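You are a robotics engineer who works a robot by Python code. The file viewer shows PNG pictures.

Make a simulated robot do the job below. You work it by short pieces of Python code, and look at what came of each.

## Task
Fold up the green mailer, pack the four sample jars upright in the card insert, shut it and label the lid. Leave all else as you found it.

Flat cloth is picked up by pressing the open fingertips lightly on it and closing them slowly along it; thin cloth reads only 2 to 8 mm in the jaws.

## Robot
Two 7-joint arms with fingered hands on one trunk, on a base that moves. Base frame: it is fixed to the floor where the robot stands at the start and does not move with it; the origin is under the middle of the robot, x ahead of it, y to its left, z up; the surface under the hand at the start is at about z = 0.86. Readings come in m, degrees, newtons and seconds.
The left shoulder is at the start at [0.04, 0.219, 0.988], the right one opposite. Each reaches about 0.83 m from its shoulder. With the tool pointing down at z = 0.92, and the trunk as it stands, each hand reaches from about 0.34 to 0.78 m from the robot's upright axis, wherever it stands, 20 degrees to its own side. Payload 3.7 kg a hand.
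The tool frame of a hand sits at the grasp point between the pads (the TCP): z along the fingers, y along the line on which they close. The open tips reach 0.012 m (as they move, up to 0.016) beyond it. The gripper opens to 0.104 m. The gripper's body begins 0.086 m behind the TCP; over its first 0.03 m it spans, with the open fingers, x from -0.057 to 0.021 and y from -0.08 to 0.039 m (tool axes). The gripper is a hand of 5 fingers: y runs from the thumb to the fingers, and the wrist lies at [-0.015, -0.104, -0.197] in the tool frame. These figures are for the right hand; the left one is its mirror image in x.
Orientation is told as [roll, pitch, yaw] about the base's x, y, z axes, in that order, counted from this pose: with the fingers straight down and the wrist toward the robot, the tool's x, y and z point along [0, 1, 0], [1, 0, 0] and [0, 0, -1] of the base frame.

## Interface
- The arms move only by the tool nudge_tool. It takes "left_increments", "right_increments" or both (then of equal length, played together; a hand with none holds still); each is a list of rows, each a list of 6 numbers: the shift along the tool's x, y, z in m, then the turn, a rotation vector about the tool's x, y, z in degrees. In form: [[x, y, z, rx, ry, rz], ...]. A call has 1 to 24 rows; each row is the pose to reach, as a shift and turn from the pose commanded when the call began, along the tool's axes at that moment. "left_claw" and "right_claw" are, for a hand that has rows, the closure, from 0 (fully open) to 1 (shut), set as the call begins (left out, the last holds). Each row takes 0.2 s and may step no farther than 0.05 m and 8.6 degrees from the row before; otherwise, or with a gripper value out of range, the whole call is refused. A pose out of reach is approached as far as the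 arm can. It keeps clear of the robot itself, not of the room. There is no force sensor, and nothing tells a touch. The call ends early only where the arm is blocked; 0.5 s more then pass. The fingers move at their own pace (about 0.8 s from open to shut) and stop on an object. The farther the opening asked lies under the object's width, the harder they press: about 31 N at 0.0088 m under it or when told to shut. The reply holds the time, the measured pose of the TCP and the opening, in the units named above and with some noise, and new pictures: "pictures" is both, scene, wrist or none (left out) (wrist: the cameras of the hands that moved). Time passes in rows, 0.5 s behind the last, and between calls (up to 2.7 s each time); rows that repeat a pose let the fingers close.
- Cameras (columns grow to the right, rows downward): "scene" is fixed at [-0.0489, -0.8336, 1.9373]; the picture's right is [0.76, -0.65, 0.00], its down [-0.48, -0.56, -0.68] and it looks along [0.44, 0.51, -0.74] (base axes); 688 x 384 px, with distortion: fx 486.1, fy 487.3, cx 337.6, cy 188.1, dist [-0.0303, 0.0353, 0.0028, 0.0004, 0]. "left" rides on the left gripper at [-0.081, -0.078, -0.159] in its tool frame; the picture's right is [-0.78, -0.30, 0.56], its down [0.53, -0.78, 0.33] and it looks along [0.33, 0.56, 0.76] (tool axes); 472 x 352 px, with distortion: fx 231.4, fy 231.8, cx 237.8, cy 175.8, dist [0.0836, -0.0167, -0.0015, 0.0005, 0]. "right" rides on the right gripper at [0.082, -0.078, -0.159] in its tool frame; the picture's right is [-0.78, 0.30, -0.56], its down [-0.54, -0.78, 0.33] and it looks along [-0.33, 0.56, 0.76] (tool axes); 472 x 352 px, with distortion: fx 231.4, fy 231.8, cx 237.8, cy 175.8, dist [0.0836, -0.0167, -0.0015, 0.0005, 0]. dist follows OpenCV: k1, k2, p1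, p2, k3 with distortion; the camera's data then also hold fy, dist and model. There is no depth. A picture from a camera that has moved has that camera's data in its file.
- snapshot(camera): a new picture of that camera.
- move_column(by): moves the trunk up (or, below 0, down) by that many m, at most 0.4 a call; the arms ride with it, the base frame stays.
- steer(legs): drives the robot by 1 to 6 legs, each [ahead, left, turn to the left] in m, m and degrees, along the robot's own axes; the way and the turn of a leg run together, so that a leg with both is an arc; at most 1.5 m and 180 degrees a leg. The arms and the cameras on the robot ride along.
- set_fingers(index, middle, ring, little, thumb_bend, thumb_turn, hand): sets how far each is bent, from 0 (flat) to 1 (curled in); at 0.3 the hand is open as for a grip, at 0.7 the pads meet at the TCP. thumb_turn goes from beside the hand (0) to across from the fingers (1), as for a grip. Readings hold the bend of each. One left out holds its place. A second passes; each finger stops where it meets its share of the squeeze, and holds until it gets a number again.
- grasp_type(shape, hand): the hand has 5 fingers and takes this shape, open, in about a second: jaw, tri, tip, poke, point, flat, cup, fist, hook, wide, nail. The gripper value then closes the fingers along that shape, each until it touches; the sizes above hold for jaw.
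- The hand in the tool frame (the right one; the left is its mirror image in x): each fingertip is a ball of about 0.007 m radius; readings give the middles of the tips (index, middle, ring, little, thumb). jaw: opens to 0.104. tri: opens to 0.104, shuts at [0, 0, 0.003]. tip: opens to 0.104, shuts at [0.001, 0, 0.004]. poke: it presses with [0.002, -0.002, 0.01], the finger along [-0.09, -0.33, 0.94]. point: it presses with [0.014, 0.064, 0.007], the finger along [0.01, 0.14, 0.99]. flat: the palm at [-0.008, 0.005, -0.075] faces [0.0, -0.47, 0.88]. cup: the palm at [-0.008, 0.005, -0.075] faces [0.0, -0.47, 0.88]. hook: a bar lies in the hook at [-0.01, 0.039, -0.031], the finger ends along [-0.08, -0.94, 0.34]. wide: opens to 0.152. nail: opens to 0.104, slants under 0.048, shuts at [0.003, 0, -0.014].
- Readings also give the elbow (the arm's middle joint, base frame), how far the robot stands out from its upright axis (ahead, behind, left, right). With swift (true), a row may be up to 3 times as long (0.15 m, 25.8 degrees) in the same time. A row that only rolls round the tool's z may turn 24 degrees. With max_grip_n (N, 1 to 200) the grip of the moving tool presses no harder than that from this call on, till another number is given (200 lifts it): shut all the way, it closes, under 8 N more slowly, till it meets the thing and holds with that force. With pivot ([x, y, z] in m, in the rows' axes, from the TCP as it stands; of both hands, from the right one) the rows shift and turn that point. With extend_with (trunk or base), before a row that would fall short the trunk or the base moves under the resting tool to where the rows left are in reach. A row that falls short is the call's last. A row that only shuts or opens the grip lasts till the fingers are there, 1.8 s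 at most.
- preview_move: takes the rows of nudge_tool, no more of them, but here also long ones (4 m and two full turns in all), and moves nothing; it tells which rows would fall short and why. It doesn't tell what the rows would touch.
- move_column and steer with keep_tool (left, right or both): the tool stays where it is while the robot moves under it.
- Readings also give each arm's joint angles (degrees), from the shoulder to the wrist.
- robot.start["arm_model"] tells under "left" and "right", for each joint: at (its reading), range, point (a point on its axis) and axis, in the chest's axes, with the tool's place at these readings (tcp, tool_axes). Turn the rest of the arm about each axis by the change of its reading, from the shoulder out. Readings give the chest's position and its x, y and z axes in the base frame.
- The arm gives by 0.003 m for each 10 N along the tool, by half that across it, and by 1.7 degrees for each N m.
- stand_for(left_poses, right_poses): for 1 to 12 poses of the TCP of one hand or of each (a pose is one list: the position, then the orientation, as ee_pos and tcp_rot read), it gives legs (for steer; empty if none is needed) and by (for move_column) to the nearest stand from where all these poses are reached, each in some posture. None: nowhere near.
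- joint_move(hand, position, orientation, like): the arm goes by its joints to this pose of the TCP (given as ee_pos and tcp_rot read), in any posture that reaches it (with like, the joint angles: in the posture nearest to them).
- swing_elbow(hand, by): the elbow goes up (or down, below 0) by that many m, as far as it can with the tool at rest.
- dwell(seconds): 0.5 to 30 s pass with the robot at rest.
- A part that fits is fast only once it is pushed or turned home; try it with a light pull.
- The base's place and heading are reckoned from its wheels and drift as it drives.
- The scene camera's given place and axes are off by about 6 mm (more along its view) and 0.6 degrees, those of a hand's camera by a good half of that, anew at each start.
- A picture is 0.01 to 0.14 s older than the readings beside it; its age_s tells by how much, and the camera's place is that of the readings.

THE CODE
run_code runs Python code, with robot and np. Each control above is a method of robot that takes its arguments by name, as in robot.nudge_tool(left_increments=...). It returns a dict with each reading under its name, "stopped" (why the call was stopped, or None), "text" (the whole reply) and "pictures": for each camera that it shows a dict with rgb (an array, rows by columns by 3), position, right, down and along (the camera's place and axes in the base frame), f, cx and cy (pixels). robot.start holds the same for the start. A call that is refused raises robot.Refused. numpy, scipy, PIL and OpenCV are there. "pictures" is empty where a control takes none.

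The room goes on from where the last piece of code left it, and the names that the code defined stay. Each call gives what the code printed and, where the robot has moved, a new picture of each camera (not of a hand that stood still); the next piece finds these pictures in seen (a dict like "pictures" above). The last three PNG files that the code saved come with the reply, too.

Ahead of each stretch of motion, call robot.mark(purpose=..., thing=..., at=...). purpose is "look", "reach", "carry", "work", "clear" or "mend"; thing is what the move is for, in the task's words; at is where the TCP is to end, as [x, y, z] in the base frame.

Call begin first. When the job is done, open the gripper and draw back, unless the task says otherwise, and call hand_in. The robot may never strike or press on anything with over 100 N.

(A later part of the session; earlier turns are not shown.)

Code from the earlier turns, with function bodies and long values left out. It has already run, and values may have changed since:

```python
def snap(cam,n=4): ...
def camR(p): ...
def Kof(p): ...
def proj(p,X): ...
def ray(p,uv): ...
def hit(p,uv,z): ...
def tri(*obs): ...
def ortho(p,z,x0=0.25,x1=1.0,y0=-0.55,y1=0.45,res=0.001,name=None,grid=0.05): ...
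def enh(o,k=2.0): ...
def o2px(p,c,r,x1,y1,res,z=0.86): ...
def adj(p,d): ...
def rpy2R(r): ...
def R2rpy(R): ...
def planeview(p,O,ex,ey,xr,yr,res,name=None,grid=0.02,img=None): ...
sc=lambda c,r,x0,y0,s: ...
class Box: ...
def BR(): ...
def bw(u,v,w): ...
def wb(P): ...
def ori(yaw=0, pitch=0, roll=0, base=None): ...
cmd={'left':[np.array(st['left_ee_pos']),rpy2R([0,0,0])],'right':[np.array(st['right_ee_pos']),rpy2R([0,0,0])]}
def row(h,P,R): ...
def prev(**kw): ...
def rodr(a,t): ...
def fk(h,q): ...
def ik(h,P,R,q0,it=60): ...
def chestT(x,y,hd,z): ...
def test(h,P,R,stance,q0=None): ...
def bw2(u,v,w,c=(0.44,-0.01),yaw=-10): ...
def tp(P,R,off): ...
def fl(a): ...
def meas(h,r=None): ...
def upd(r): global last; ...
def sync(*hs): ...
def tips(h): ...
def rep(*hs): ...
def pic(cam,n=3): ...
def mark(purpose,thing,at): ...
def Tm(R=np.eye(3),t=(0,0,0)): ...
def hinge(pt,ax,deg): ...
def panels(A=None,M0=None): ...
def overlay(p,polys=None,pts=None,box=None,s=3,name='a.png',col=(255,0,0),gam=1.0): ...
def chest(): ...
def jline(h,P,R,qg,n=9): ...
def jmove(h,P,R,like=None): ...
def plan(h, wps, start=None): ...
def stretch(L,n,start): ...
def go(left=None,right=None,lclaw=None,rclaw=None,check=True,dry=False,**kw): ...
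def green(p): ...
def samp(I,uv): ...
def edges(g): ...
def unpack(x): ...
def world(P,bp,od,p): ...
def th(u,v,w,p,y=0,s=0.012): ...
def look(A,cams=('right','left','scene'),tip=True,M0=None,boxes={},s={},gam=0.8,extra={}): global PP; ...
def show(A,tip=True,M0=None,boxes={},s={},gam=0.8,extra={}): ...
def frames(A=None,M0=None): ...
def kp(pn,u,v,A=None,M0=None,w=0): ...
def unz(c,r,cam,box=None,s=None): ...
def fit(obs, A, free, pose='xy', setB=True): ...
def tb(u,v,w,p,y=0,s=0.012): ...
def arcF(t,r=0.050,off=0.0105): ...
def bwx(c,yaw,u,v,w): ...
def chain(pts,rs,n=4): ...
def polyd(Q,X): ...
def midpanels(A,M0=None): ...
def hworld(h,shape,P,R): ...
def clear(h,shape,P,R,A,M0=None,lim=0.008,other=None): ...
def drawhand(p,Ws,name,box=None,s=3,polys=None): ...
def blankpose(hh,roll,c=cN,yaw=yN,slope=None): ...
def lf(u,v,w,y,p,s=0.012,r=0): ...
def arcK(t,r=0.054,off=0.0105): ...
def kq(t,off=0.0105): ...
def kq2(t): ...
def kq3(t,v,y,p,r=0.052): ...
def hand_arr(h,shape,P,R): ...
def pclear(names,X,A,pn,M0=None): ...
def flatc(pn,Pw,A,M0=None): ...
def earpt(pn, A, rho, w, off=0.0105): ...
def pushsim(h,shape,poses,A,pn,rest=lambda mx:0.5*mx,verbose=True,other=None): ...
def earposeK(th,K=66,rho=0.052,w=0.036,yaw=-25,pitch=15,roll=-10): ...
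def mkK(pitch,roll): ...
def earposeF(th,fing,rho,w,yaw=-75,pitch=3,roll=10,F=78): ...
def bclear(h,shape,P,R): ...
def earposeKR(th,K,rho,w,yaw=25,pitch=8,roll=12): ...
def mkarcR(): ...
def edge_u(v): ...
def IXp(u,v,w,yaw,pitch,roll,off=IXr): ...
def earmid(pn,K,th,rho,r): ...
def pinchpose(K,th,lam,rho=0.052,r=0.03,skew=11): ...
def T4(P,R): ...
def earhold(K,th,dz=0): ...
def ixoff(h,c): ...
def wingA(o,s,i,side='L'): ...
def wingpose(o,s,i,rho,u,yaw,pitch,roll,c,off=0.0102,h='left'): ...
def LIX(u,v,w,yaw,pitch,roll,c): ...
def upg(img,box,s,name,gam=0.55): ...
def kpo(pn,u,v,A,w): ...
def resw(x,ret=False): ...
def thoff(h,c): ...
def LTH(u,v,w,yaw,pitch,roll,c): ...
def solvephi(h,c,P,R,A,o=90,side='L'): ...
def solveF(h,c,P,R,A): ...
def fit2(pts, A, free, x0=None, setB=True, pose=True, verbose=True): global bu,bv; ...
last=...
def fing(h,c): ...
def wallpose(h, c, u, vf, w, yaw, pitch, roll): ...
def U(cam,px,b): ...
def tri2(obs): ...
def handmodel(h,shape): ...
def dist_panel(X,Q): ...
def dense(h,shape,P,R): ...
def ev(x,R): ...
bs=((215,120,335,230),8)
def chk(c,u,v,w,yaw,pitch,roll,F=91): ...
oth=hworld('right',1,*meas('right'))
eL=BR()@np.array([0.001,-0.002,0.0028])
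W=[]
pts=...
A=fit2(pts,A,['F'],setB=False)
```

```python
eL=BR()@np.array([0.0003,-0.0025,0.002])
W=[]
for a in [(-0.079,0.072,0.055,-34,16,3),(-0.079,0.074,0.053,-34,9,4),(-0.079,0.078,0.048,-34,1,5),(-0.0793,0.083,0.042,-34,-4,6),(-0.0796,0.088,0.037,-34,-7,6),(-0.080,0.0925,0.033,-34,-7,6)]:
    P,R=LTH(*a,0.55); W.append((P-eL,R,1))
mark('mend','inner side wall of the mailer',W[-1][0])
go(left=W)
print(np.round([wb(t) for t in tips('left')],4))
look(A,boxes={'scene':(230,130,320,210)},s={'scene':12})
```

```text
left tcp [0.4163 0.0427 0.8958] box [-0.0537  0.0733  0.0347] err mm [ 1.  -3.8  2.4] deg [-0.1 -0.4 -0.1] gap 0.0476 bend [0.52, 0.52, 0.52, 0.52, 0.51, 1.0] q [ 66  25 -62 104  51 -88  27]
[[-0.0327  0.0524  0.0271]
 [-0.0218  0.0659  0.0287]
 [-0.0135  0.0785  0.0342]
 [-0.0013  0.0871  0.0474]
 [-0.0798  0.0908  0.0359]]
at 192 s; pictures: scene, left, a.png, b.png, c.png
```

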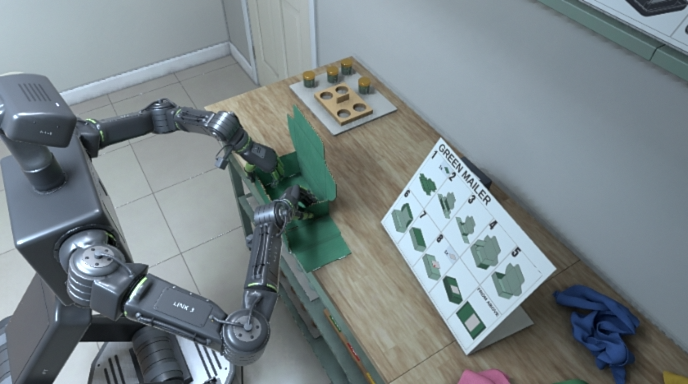

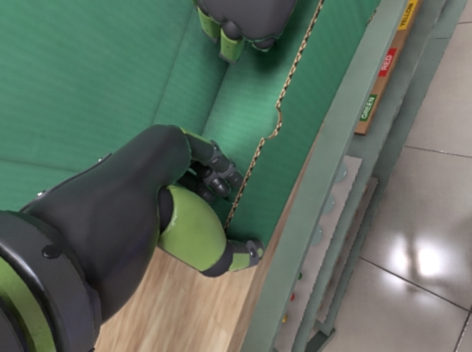

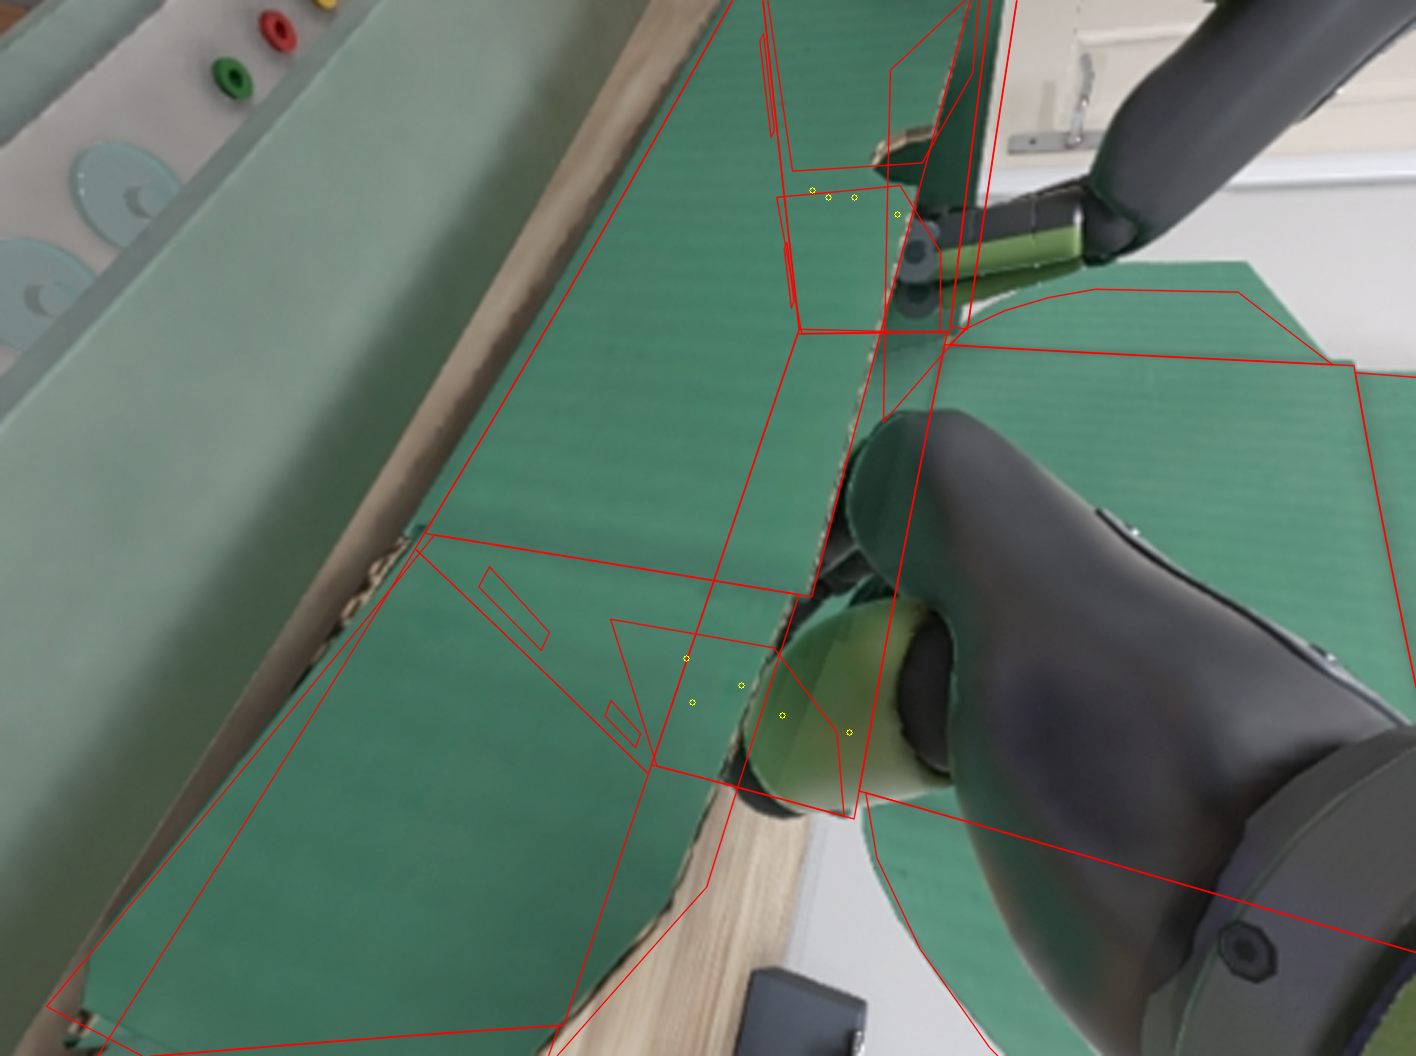

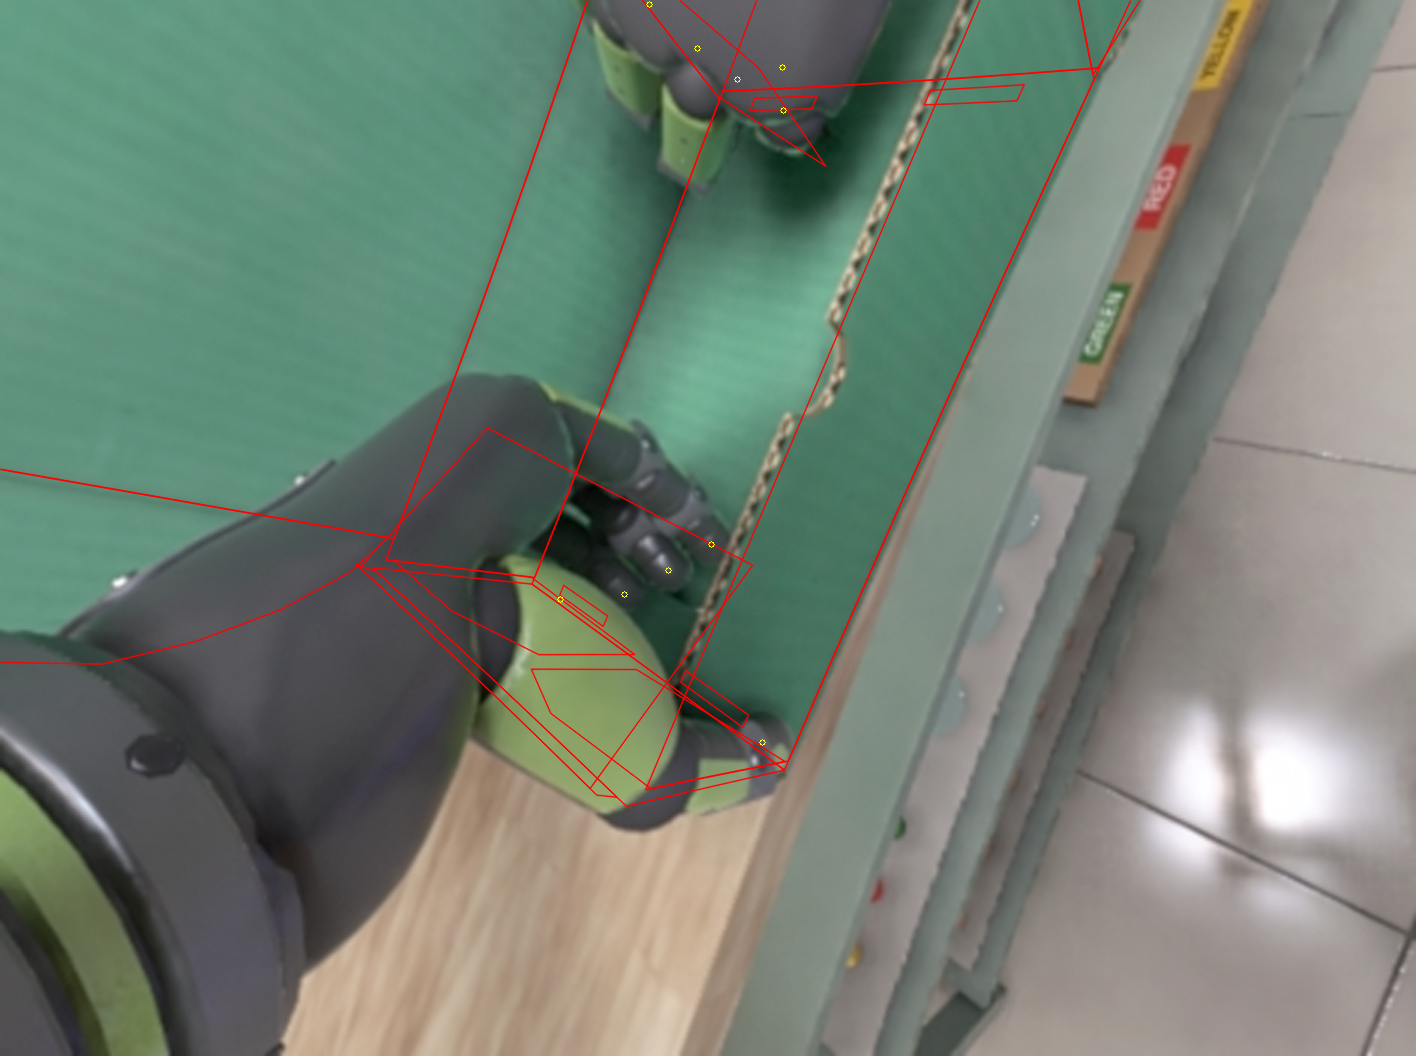

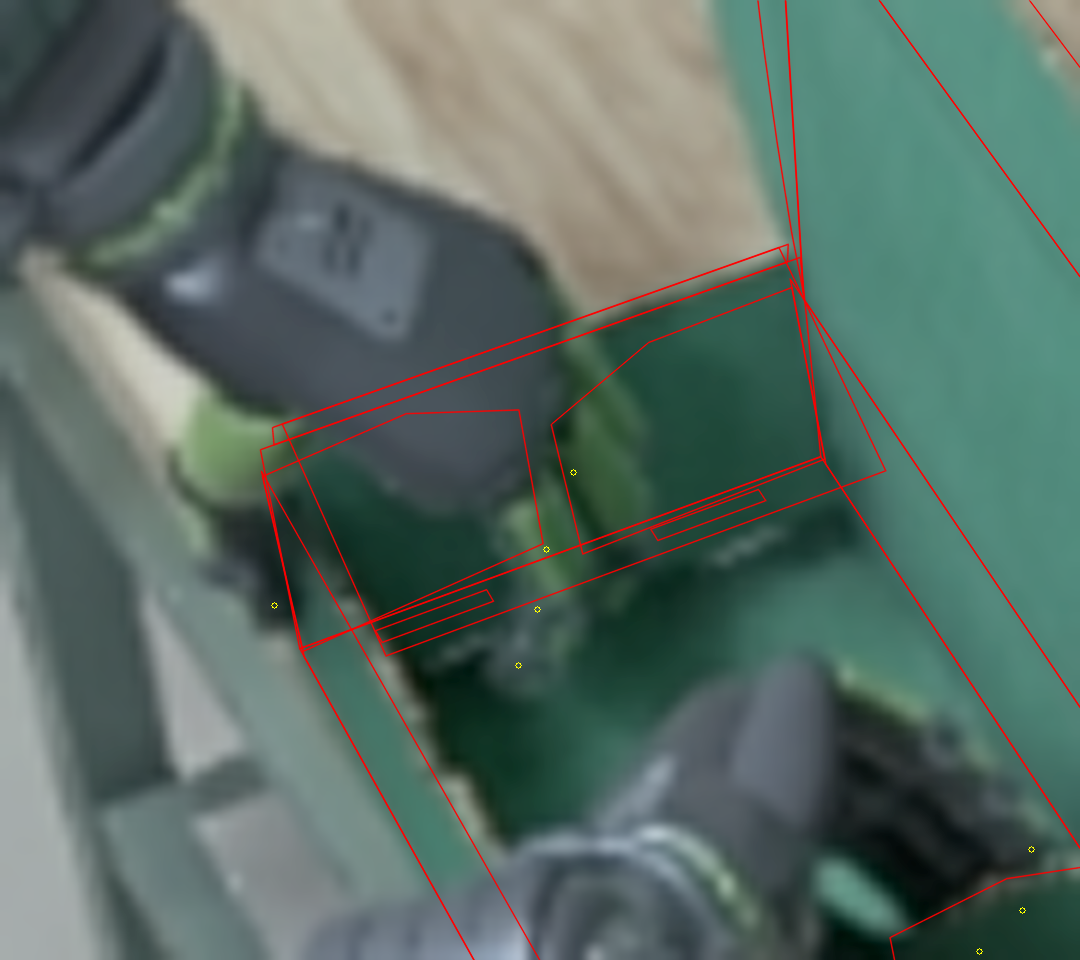

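```python
P,R=cmd['left']
D=lambda *a: BR()@np.array(a)
W=[(P+D(0,0.002,-0.005),R,1),(P+D(0,0.0055,-0.006),R,1),(P+D(0,0.0075,-0.0065),R,1),(P+D(0,0.008,-0.011),R,1)]
mark('work','inner side wall of the mailer',W[-1][0])
go(left=W)
print(np.round([wb(t) for t in tips('left')],4))
A.update(F=90,sL=90,iL=90,oL=90)
look(A,boxes={'scene':(230,130,320,210)},s={'scene':12})
p=pic('scene',12)
upg(p['rgb'],(250,150,305,200),18,'c.png',0.55)
```

```text
left tcp [0.4174 0.049  0.8874] box [-0.054   0.0797  0.0263] err mm [ 0.7 -5.4  5. ] deg [-0.1 -0.7 -0.7] gap 0.0478 bend [0.52, 0.52, 0.52, 0.52, 0.51, 1.0] q [ 65  26 -63 104  51 -86  27]
[[-0.0332  0.0586  0.0188]
 [-0.0222  0.0721  0.0204]
 [-0.0126  0.0842  0.0258]
 [-0.0018  0.0915  0.0399]
 [-0.08    0.0974  0.0274]]
at 193 s; pictures: scene, left, a.png, b.png, c.png
```

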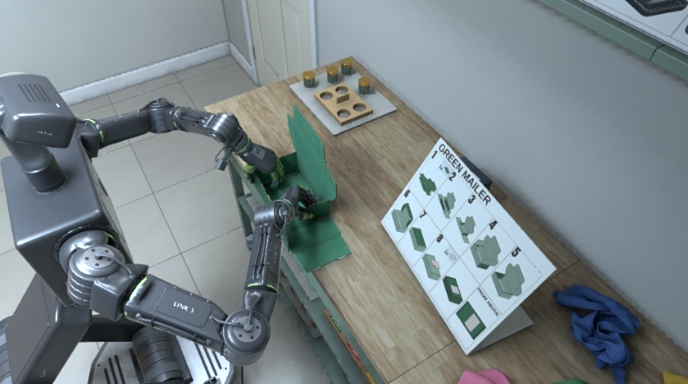

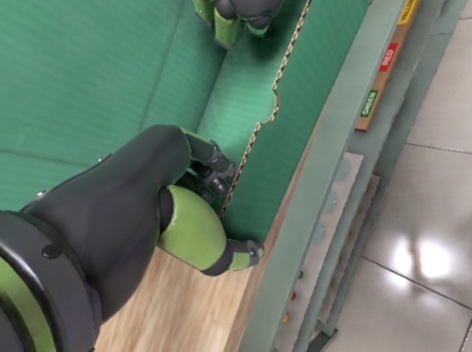

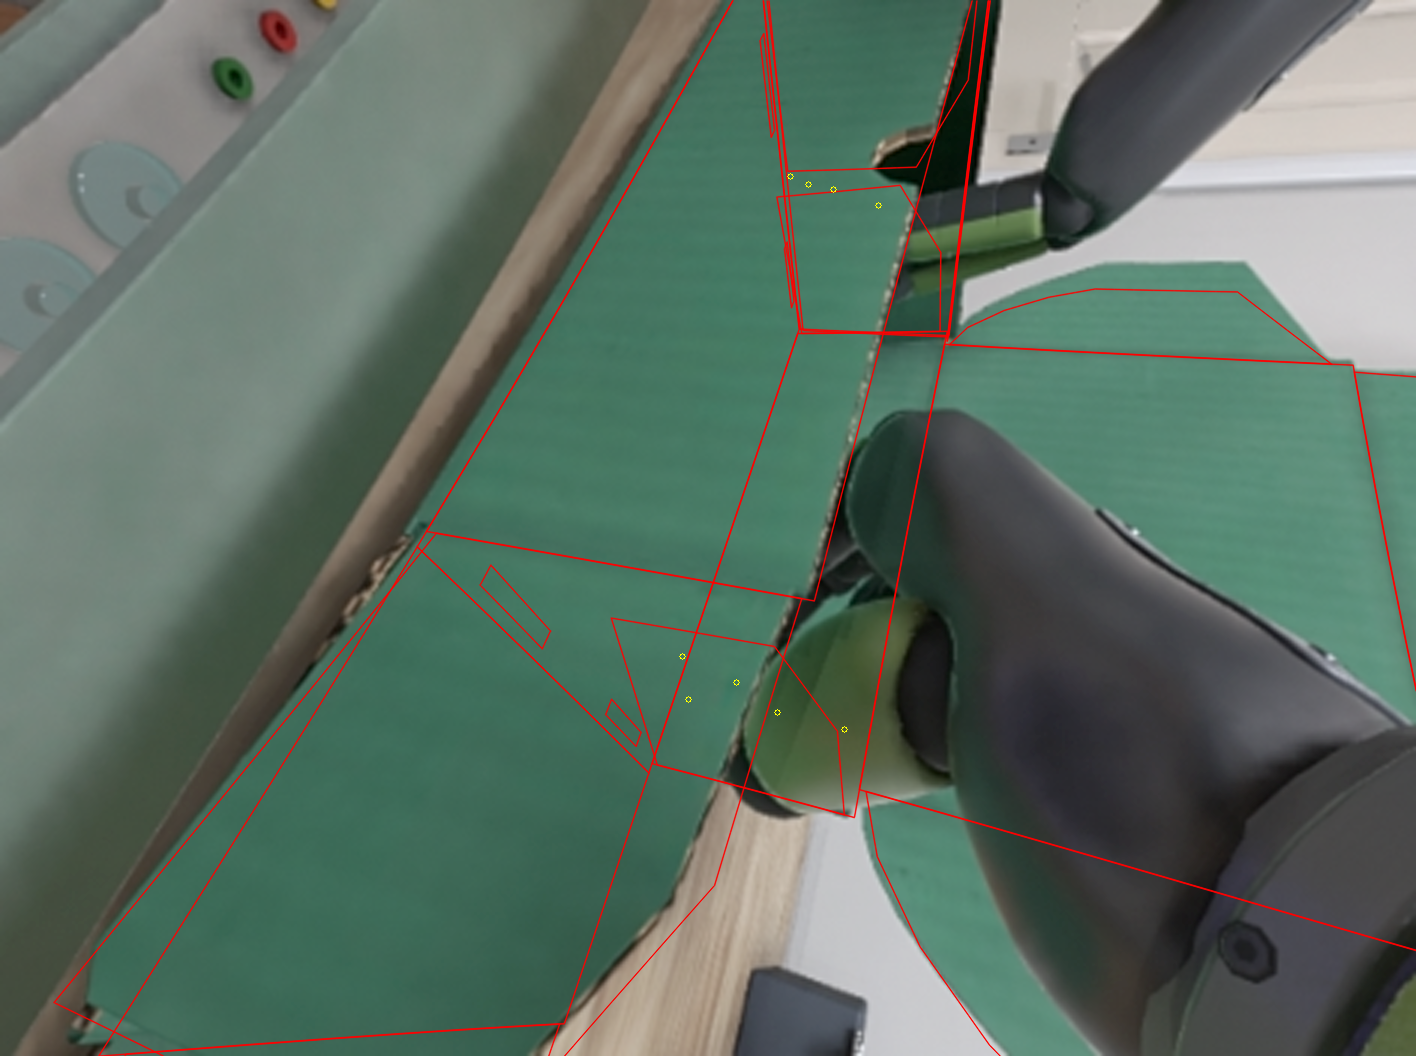

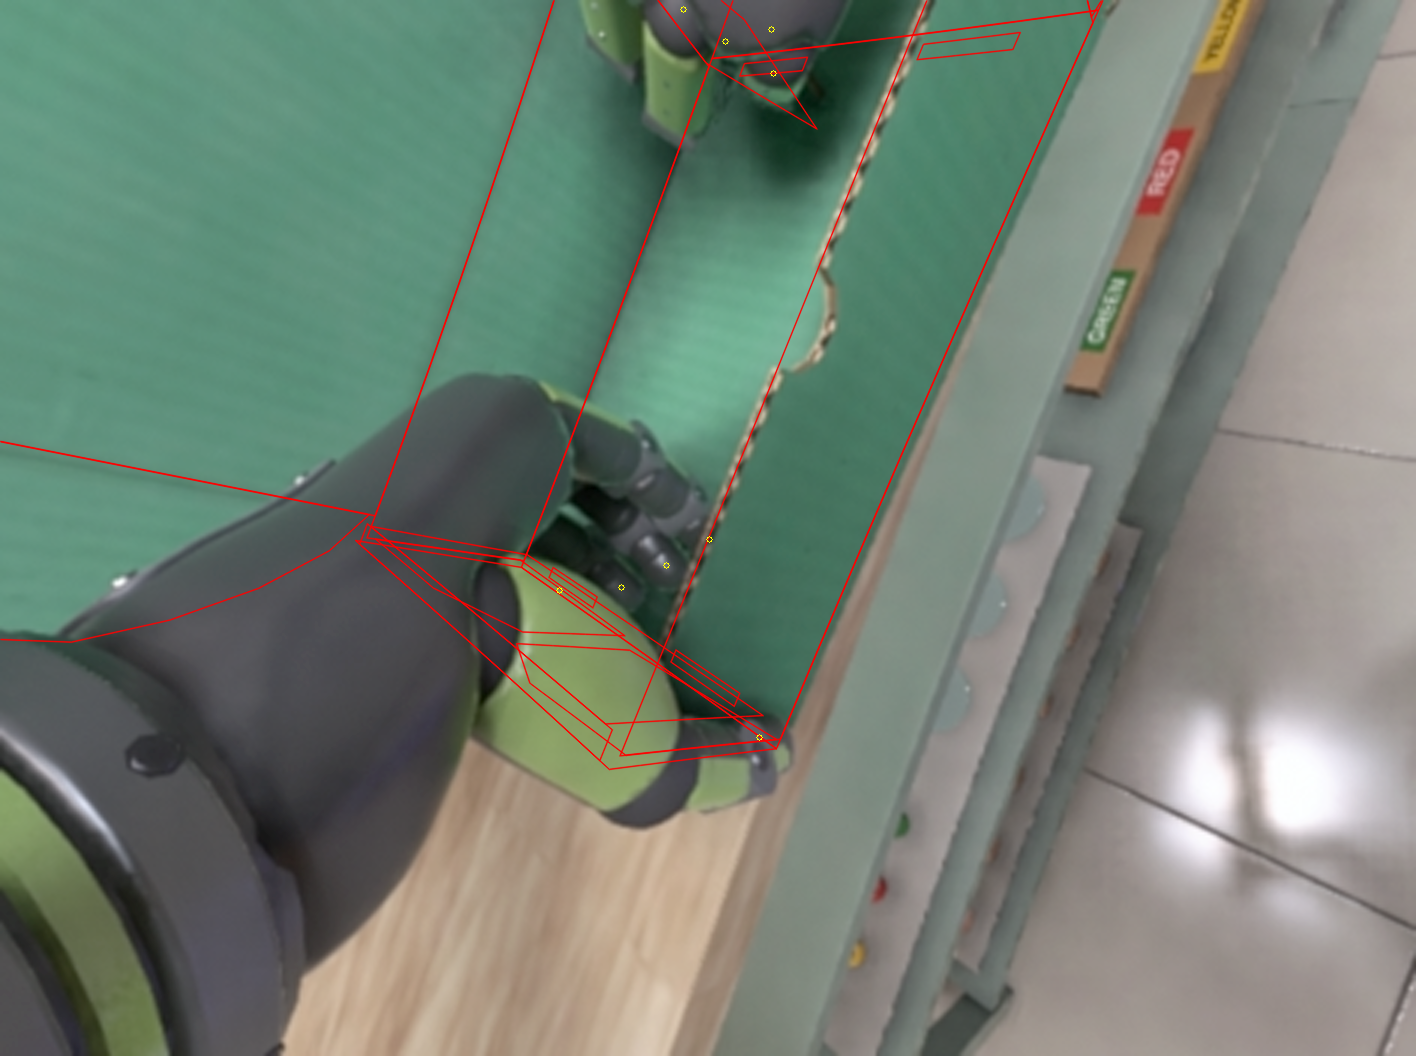

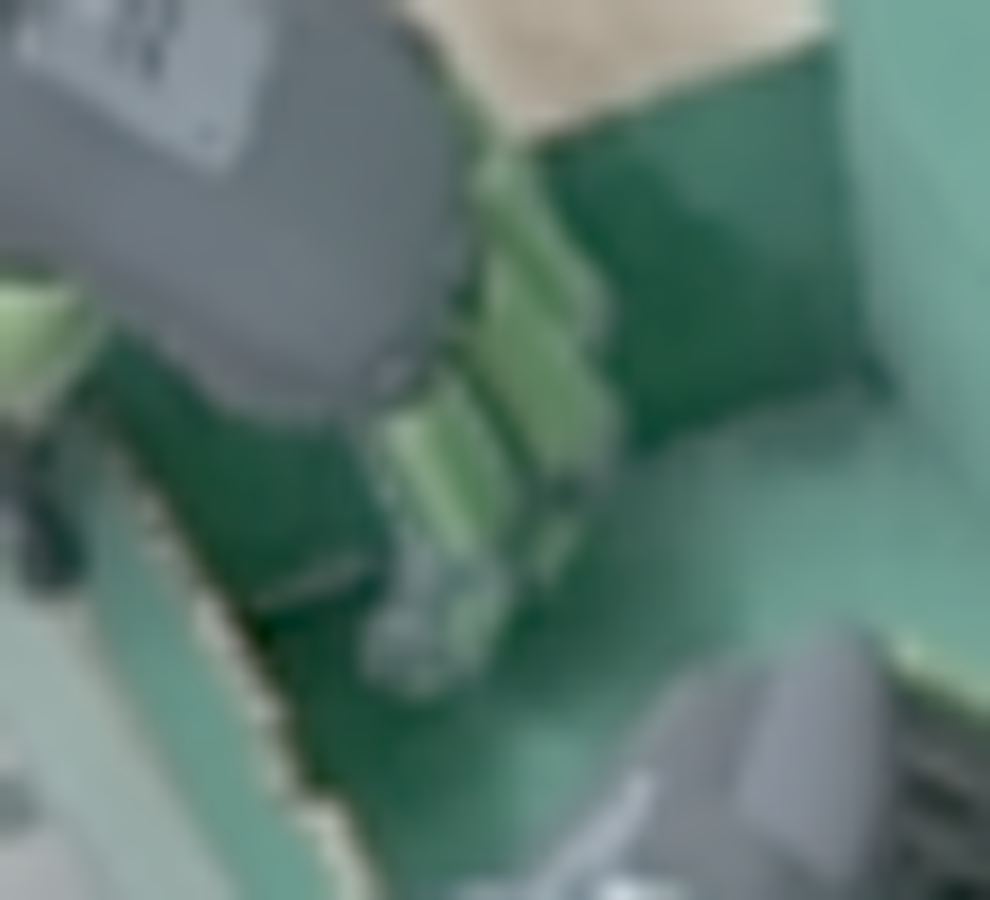

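```python
PP['scene']=p
Z=lambda X,bx=(250,150),s=18: np.round((np.ravel(proj(p,X))-np.array(bx)+0.5)*s-0.5)
for v in (0.1013,0.097,0.093):
  for w in (0,0.002,0.004): print(v,w,Z(bw(-0.0375,v,w)),Z(bw(0.0375,v,w)))
print('top back',Z(bw(0.0667,0.109,0.070)),Z(bw(0.0667,0.10,0.070)),'floor corner',Z(bw(0.07,0.0998,0)))
print(last['left_fingertips'])
upg(PP['left']['rgb'],(170,150,270,250),10,'a.png',0.5)
```

```text
0.1013 0 [294. 567.] [704. 415.]
0.1013 0.002 [292. 559.] [703. 407.]
0.1013 0.004 [291. 551.] [703. 399.]
0.097 0 [303. 584.] [715. 432.]
0.097 0.002 [302. 576.] [714. 423.]
0.097 0.004 [301. 567.] [713. 415.]
0.093 0 [312. 599.] [724. 447.]
0.093 0.002 [311. 591.] [723. 438.]
0.093 0.004 [310. 583.] [722. 430.]
top back [815.  31.] [838.  65.] floor corner [882. 357.]
[[-0.0059, 0.0298, 0.0036], [0.0115, 0.031, 0.0037], [0.0274, 0.0314, 0.0], [0.0411, 0.0345, -0.0131], [-0.0004, -0.0314, 0.0024]]
at 193 s; pictures: a.png
```

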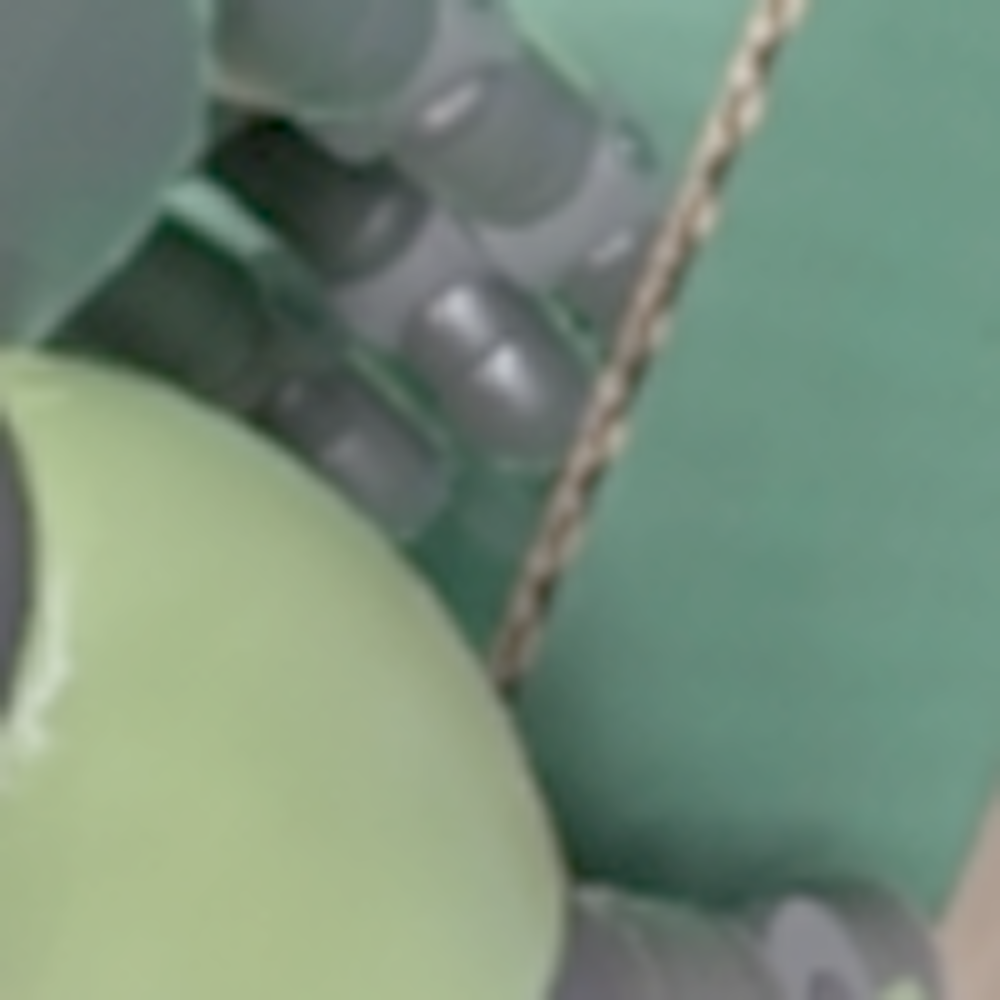

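```python
P,R=cmd['left']
W=[(P+D(0,0.001,0.0035),R,1),(P+D(0,0.003,0.004),R,1),(P+D(0,0.003,-0.001),R,1),(P+D(0,0.003,-0.004),R,1)]
mark('work','inner side wall of the mailer',W[-1][0])
go(left=W)
print(np.round([wb(t) for t in tips('left')],4)); print(last['left_fingertips'])
look(A,boxes={'scene':(230,130,320,210)},s={'scene':12})
p=pic('scene',12)
upg(p['rgb'],(250,150,305,200),18,'c.png',0.55)
```

```text
left tcp [0.4196 0.0528 0.8837] box [-0.0527  0.0839  0.0226] err mm [ 2.  -4.2  5.3] deg [-0.  -0.7 -0.7] gap 0.047 bend [0.52, 0.52, 0.52, 0.52, 0.52, 1.0] q [ 65  27 -63 104  51 -85  26]
[[-0.0319  0.0628  0.0151]
 [-0.0209  0.0762  0.0168]
 [-0.0113  0.0883  0.0221]
 [-0.0015  0.0977  0.0356]
 [-0.0783  0.1019  0.0231]]
[[-0.0059, 0.0298, 0.0036], [0.0115, 0.031, 0.0037], [0.0274, 0.0314, 0.0], [0.0421, 0.0327, -0.0121], [0.0, -0.0311, 0.003]]
at 194 s; pictures: scene, left, a.png, b.png, c.png
```

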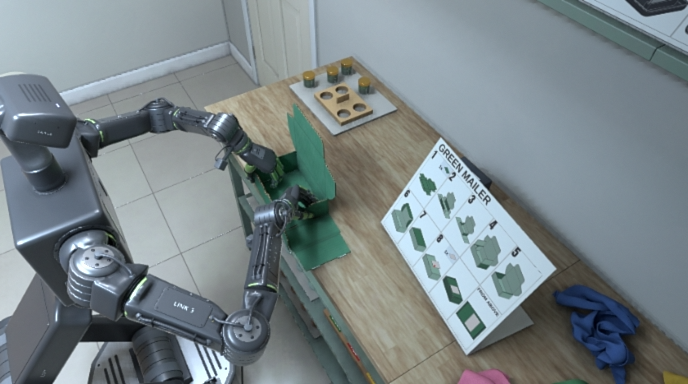

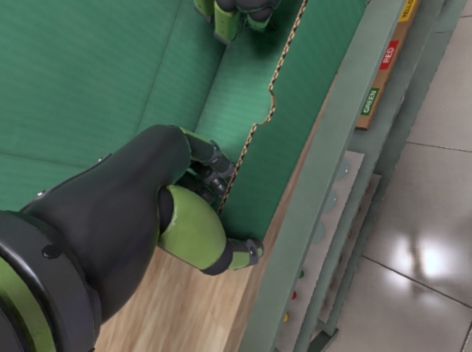

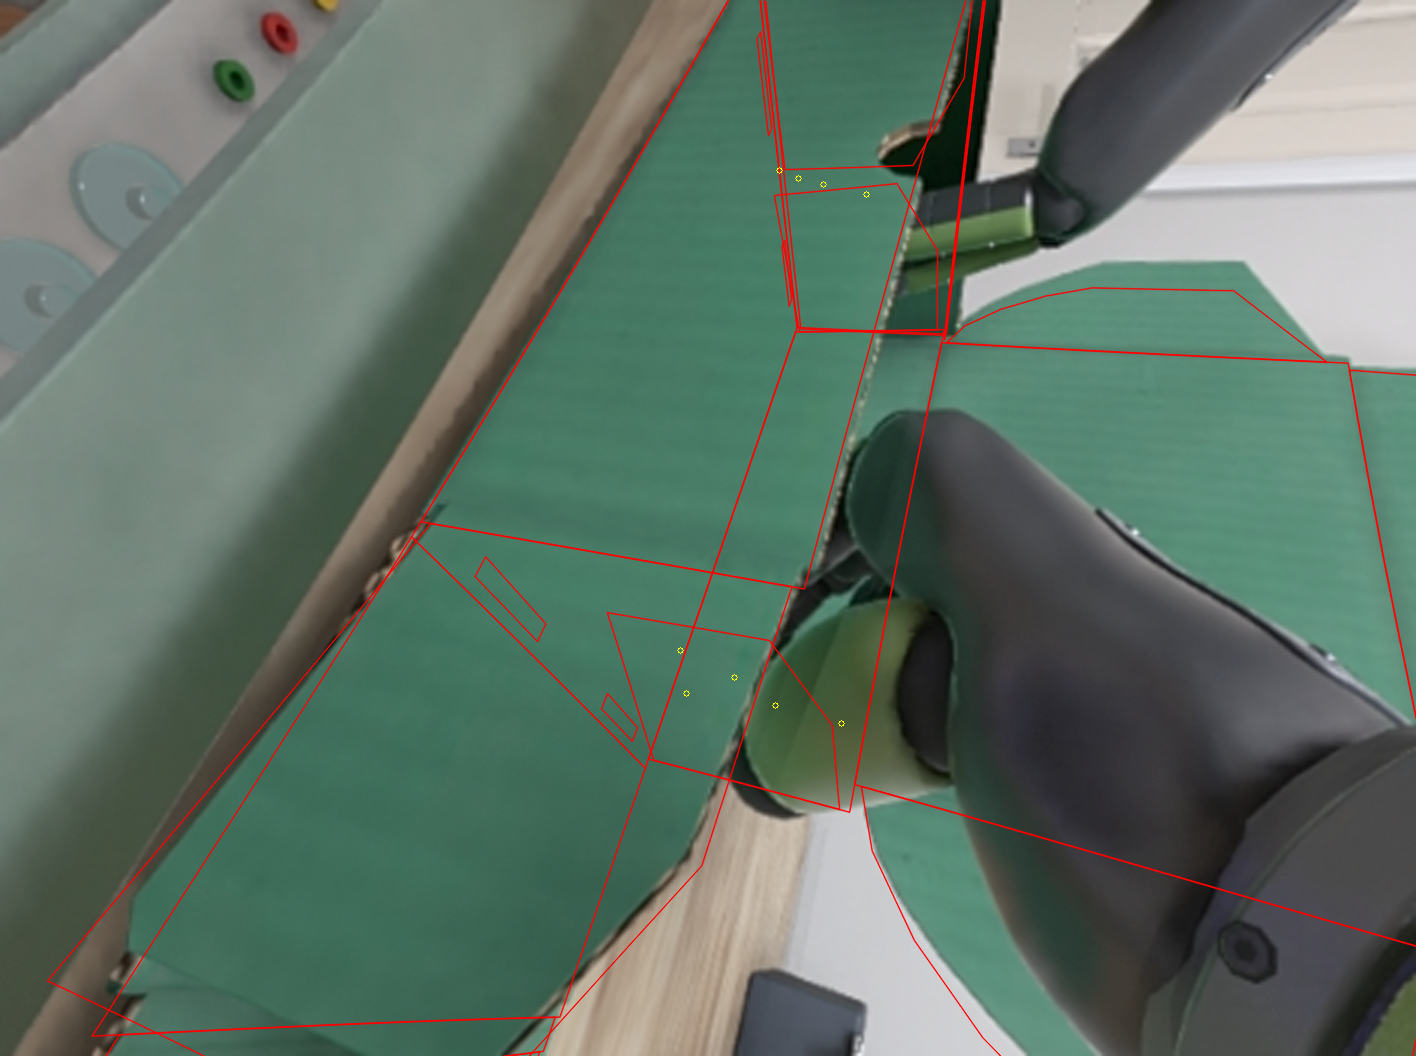

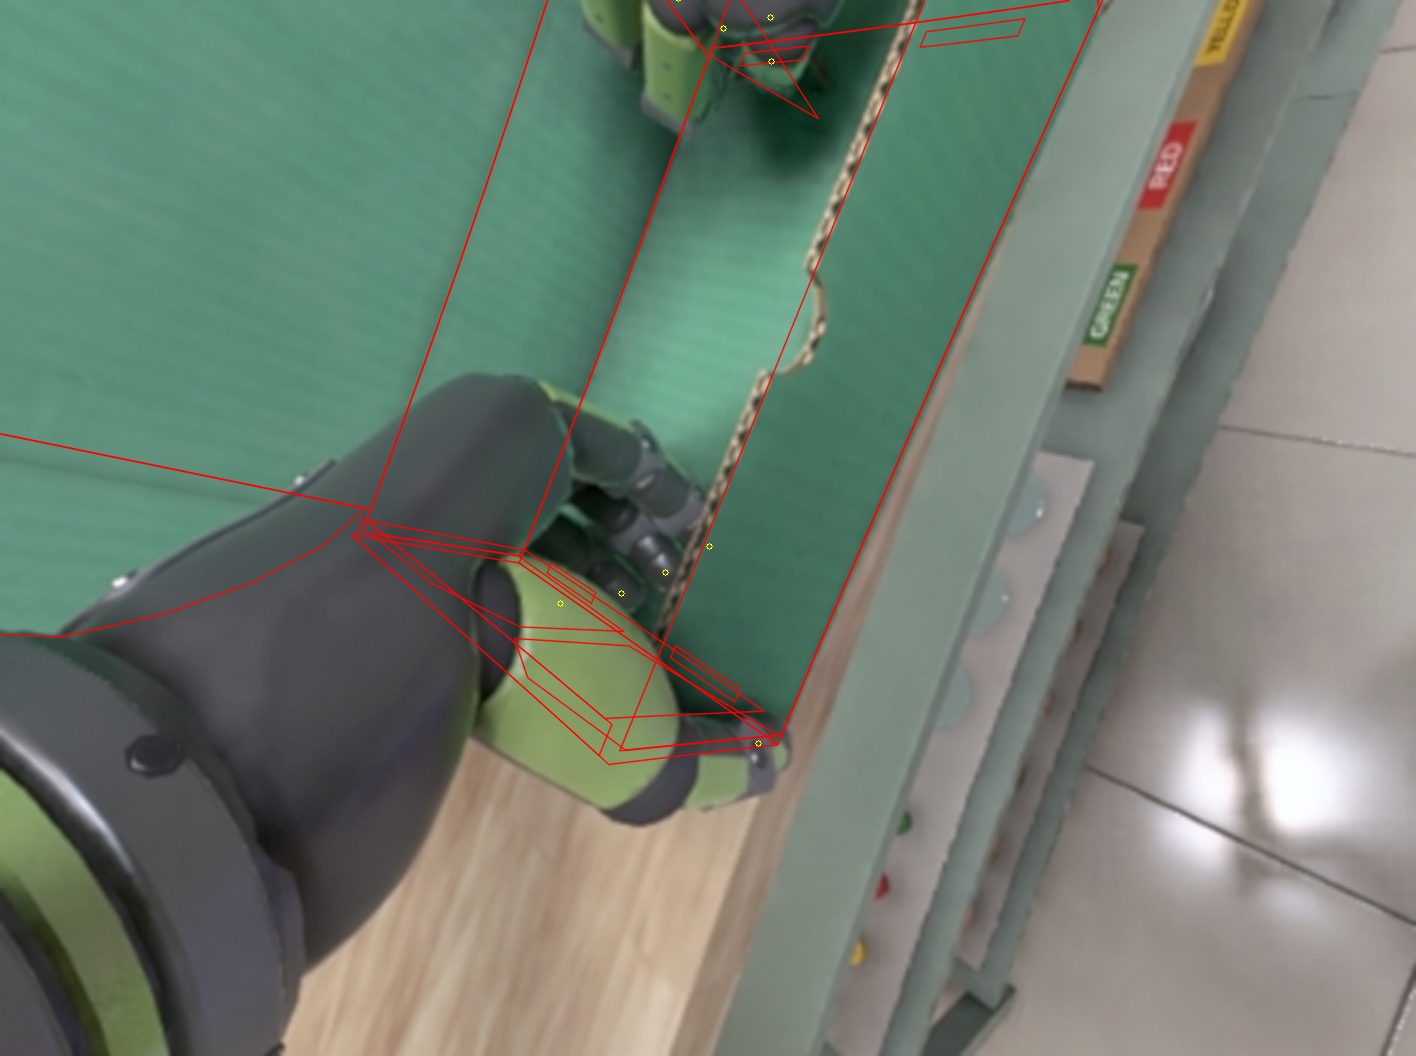

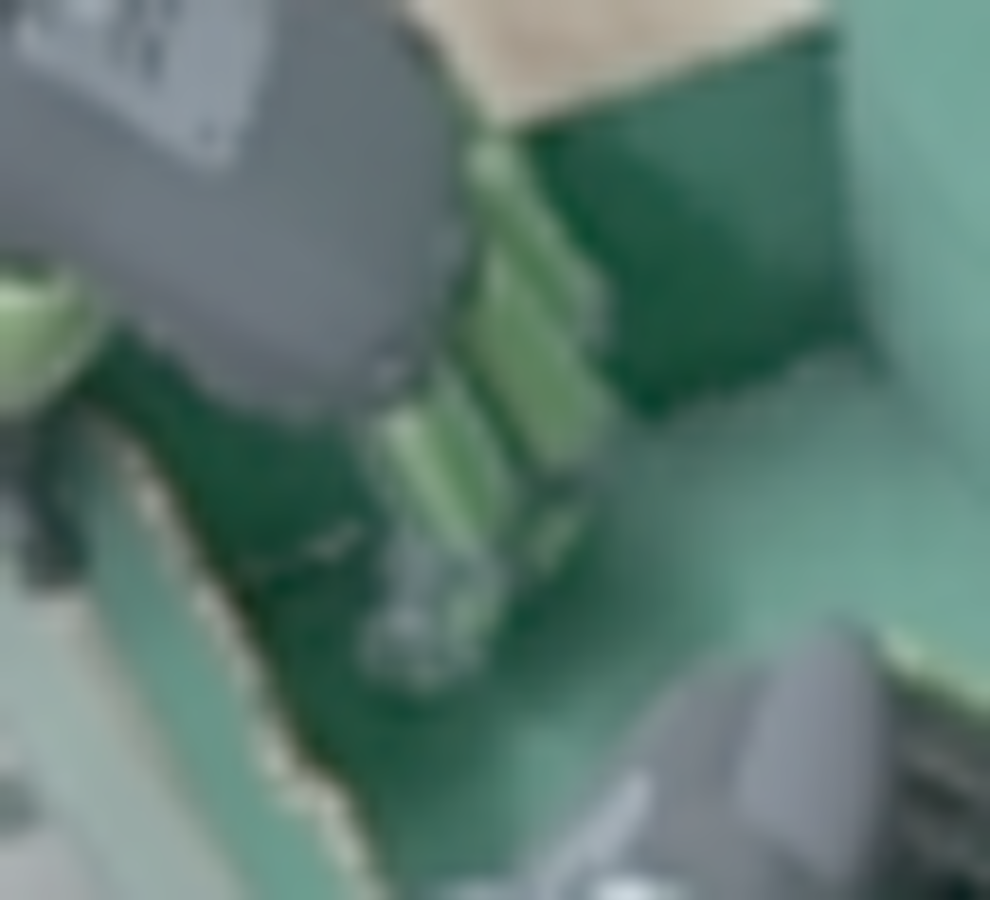

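```python
P,R=cmd['left']
W=[(P+D(0,-0.007,0.002),R,1),(P+D(0,-0.012,0.003),R,1)]
mark('work','inner side wall of the mailer',W[-1][0])
go(left=W)
print(np.round([wb(t) for t in tips('left')],4)); print(last['left_fingertips'])
look(A,boxes={'scene':(230,130,320,210)},s={'scene':12})
p=pic('scene',12)
upg(p['rgb'],(250,150,305,200),18,'c.png',0.55)
```

```text
left tcp [0.4165 0.0433 0.8831] box [-0.0536  0.0739  0.022 ] err mm [ 1.1 -2.2  1.7] deg [-0.1 -0.3 -0. ] gap 0.0468 bend [0.52, 0.52, 0.52, 0.54, 0.52, 1.0] q [ 65  25 -63 103  50 -86  28]
[[-0.0326  0.0531  0.0143]
 [-0.0217  0.0666  0.0159]
 [-0.0123  0.0788  0.0212]
 [-0.0025  0.0927  0.0358]
 [-0.0791  0.0919  0.0225]]
[[-0.0059, 0.0298, 0.0036], [0.0115, 0.031, 0.0037], [0.0274, 0.0314, 0.0], [0.0458, 0.0301, -0.0126], [0.0004, -0.031, 0.0032]]
at 195 s; pictures: scene, left, a.png, b.png, c.png
```

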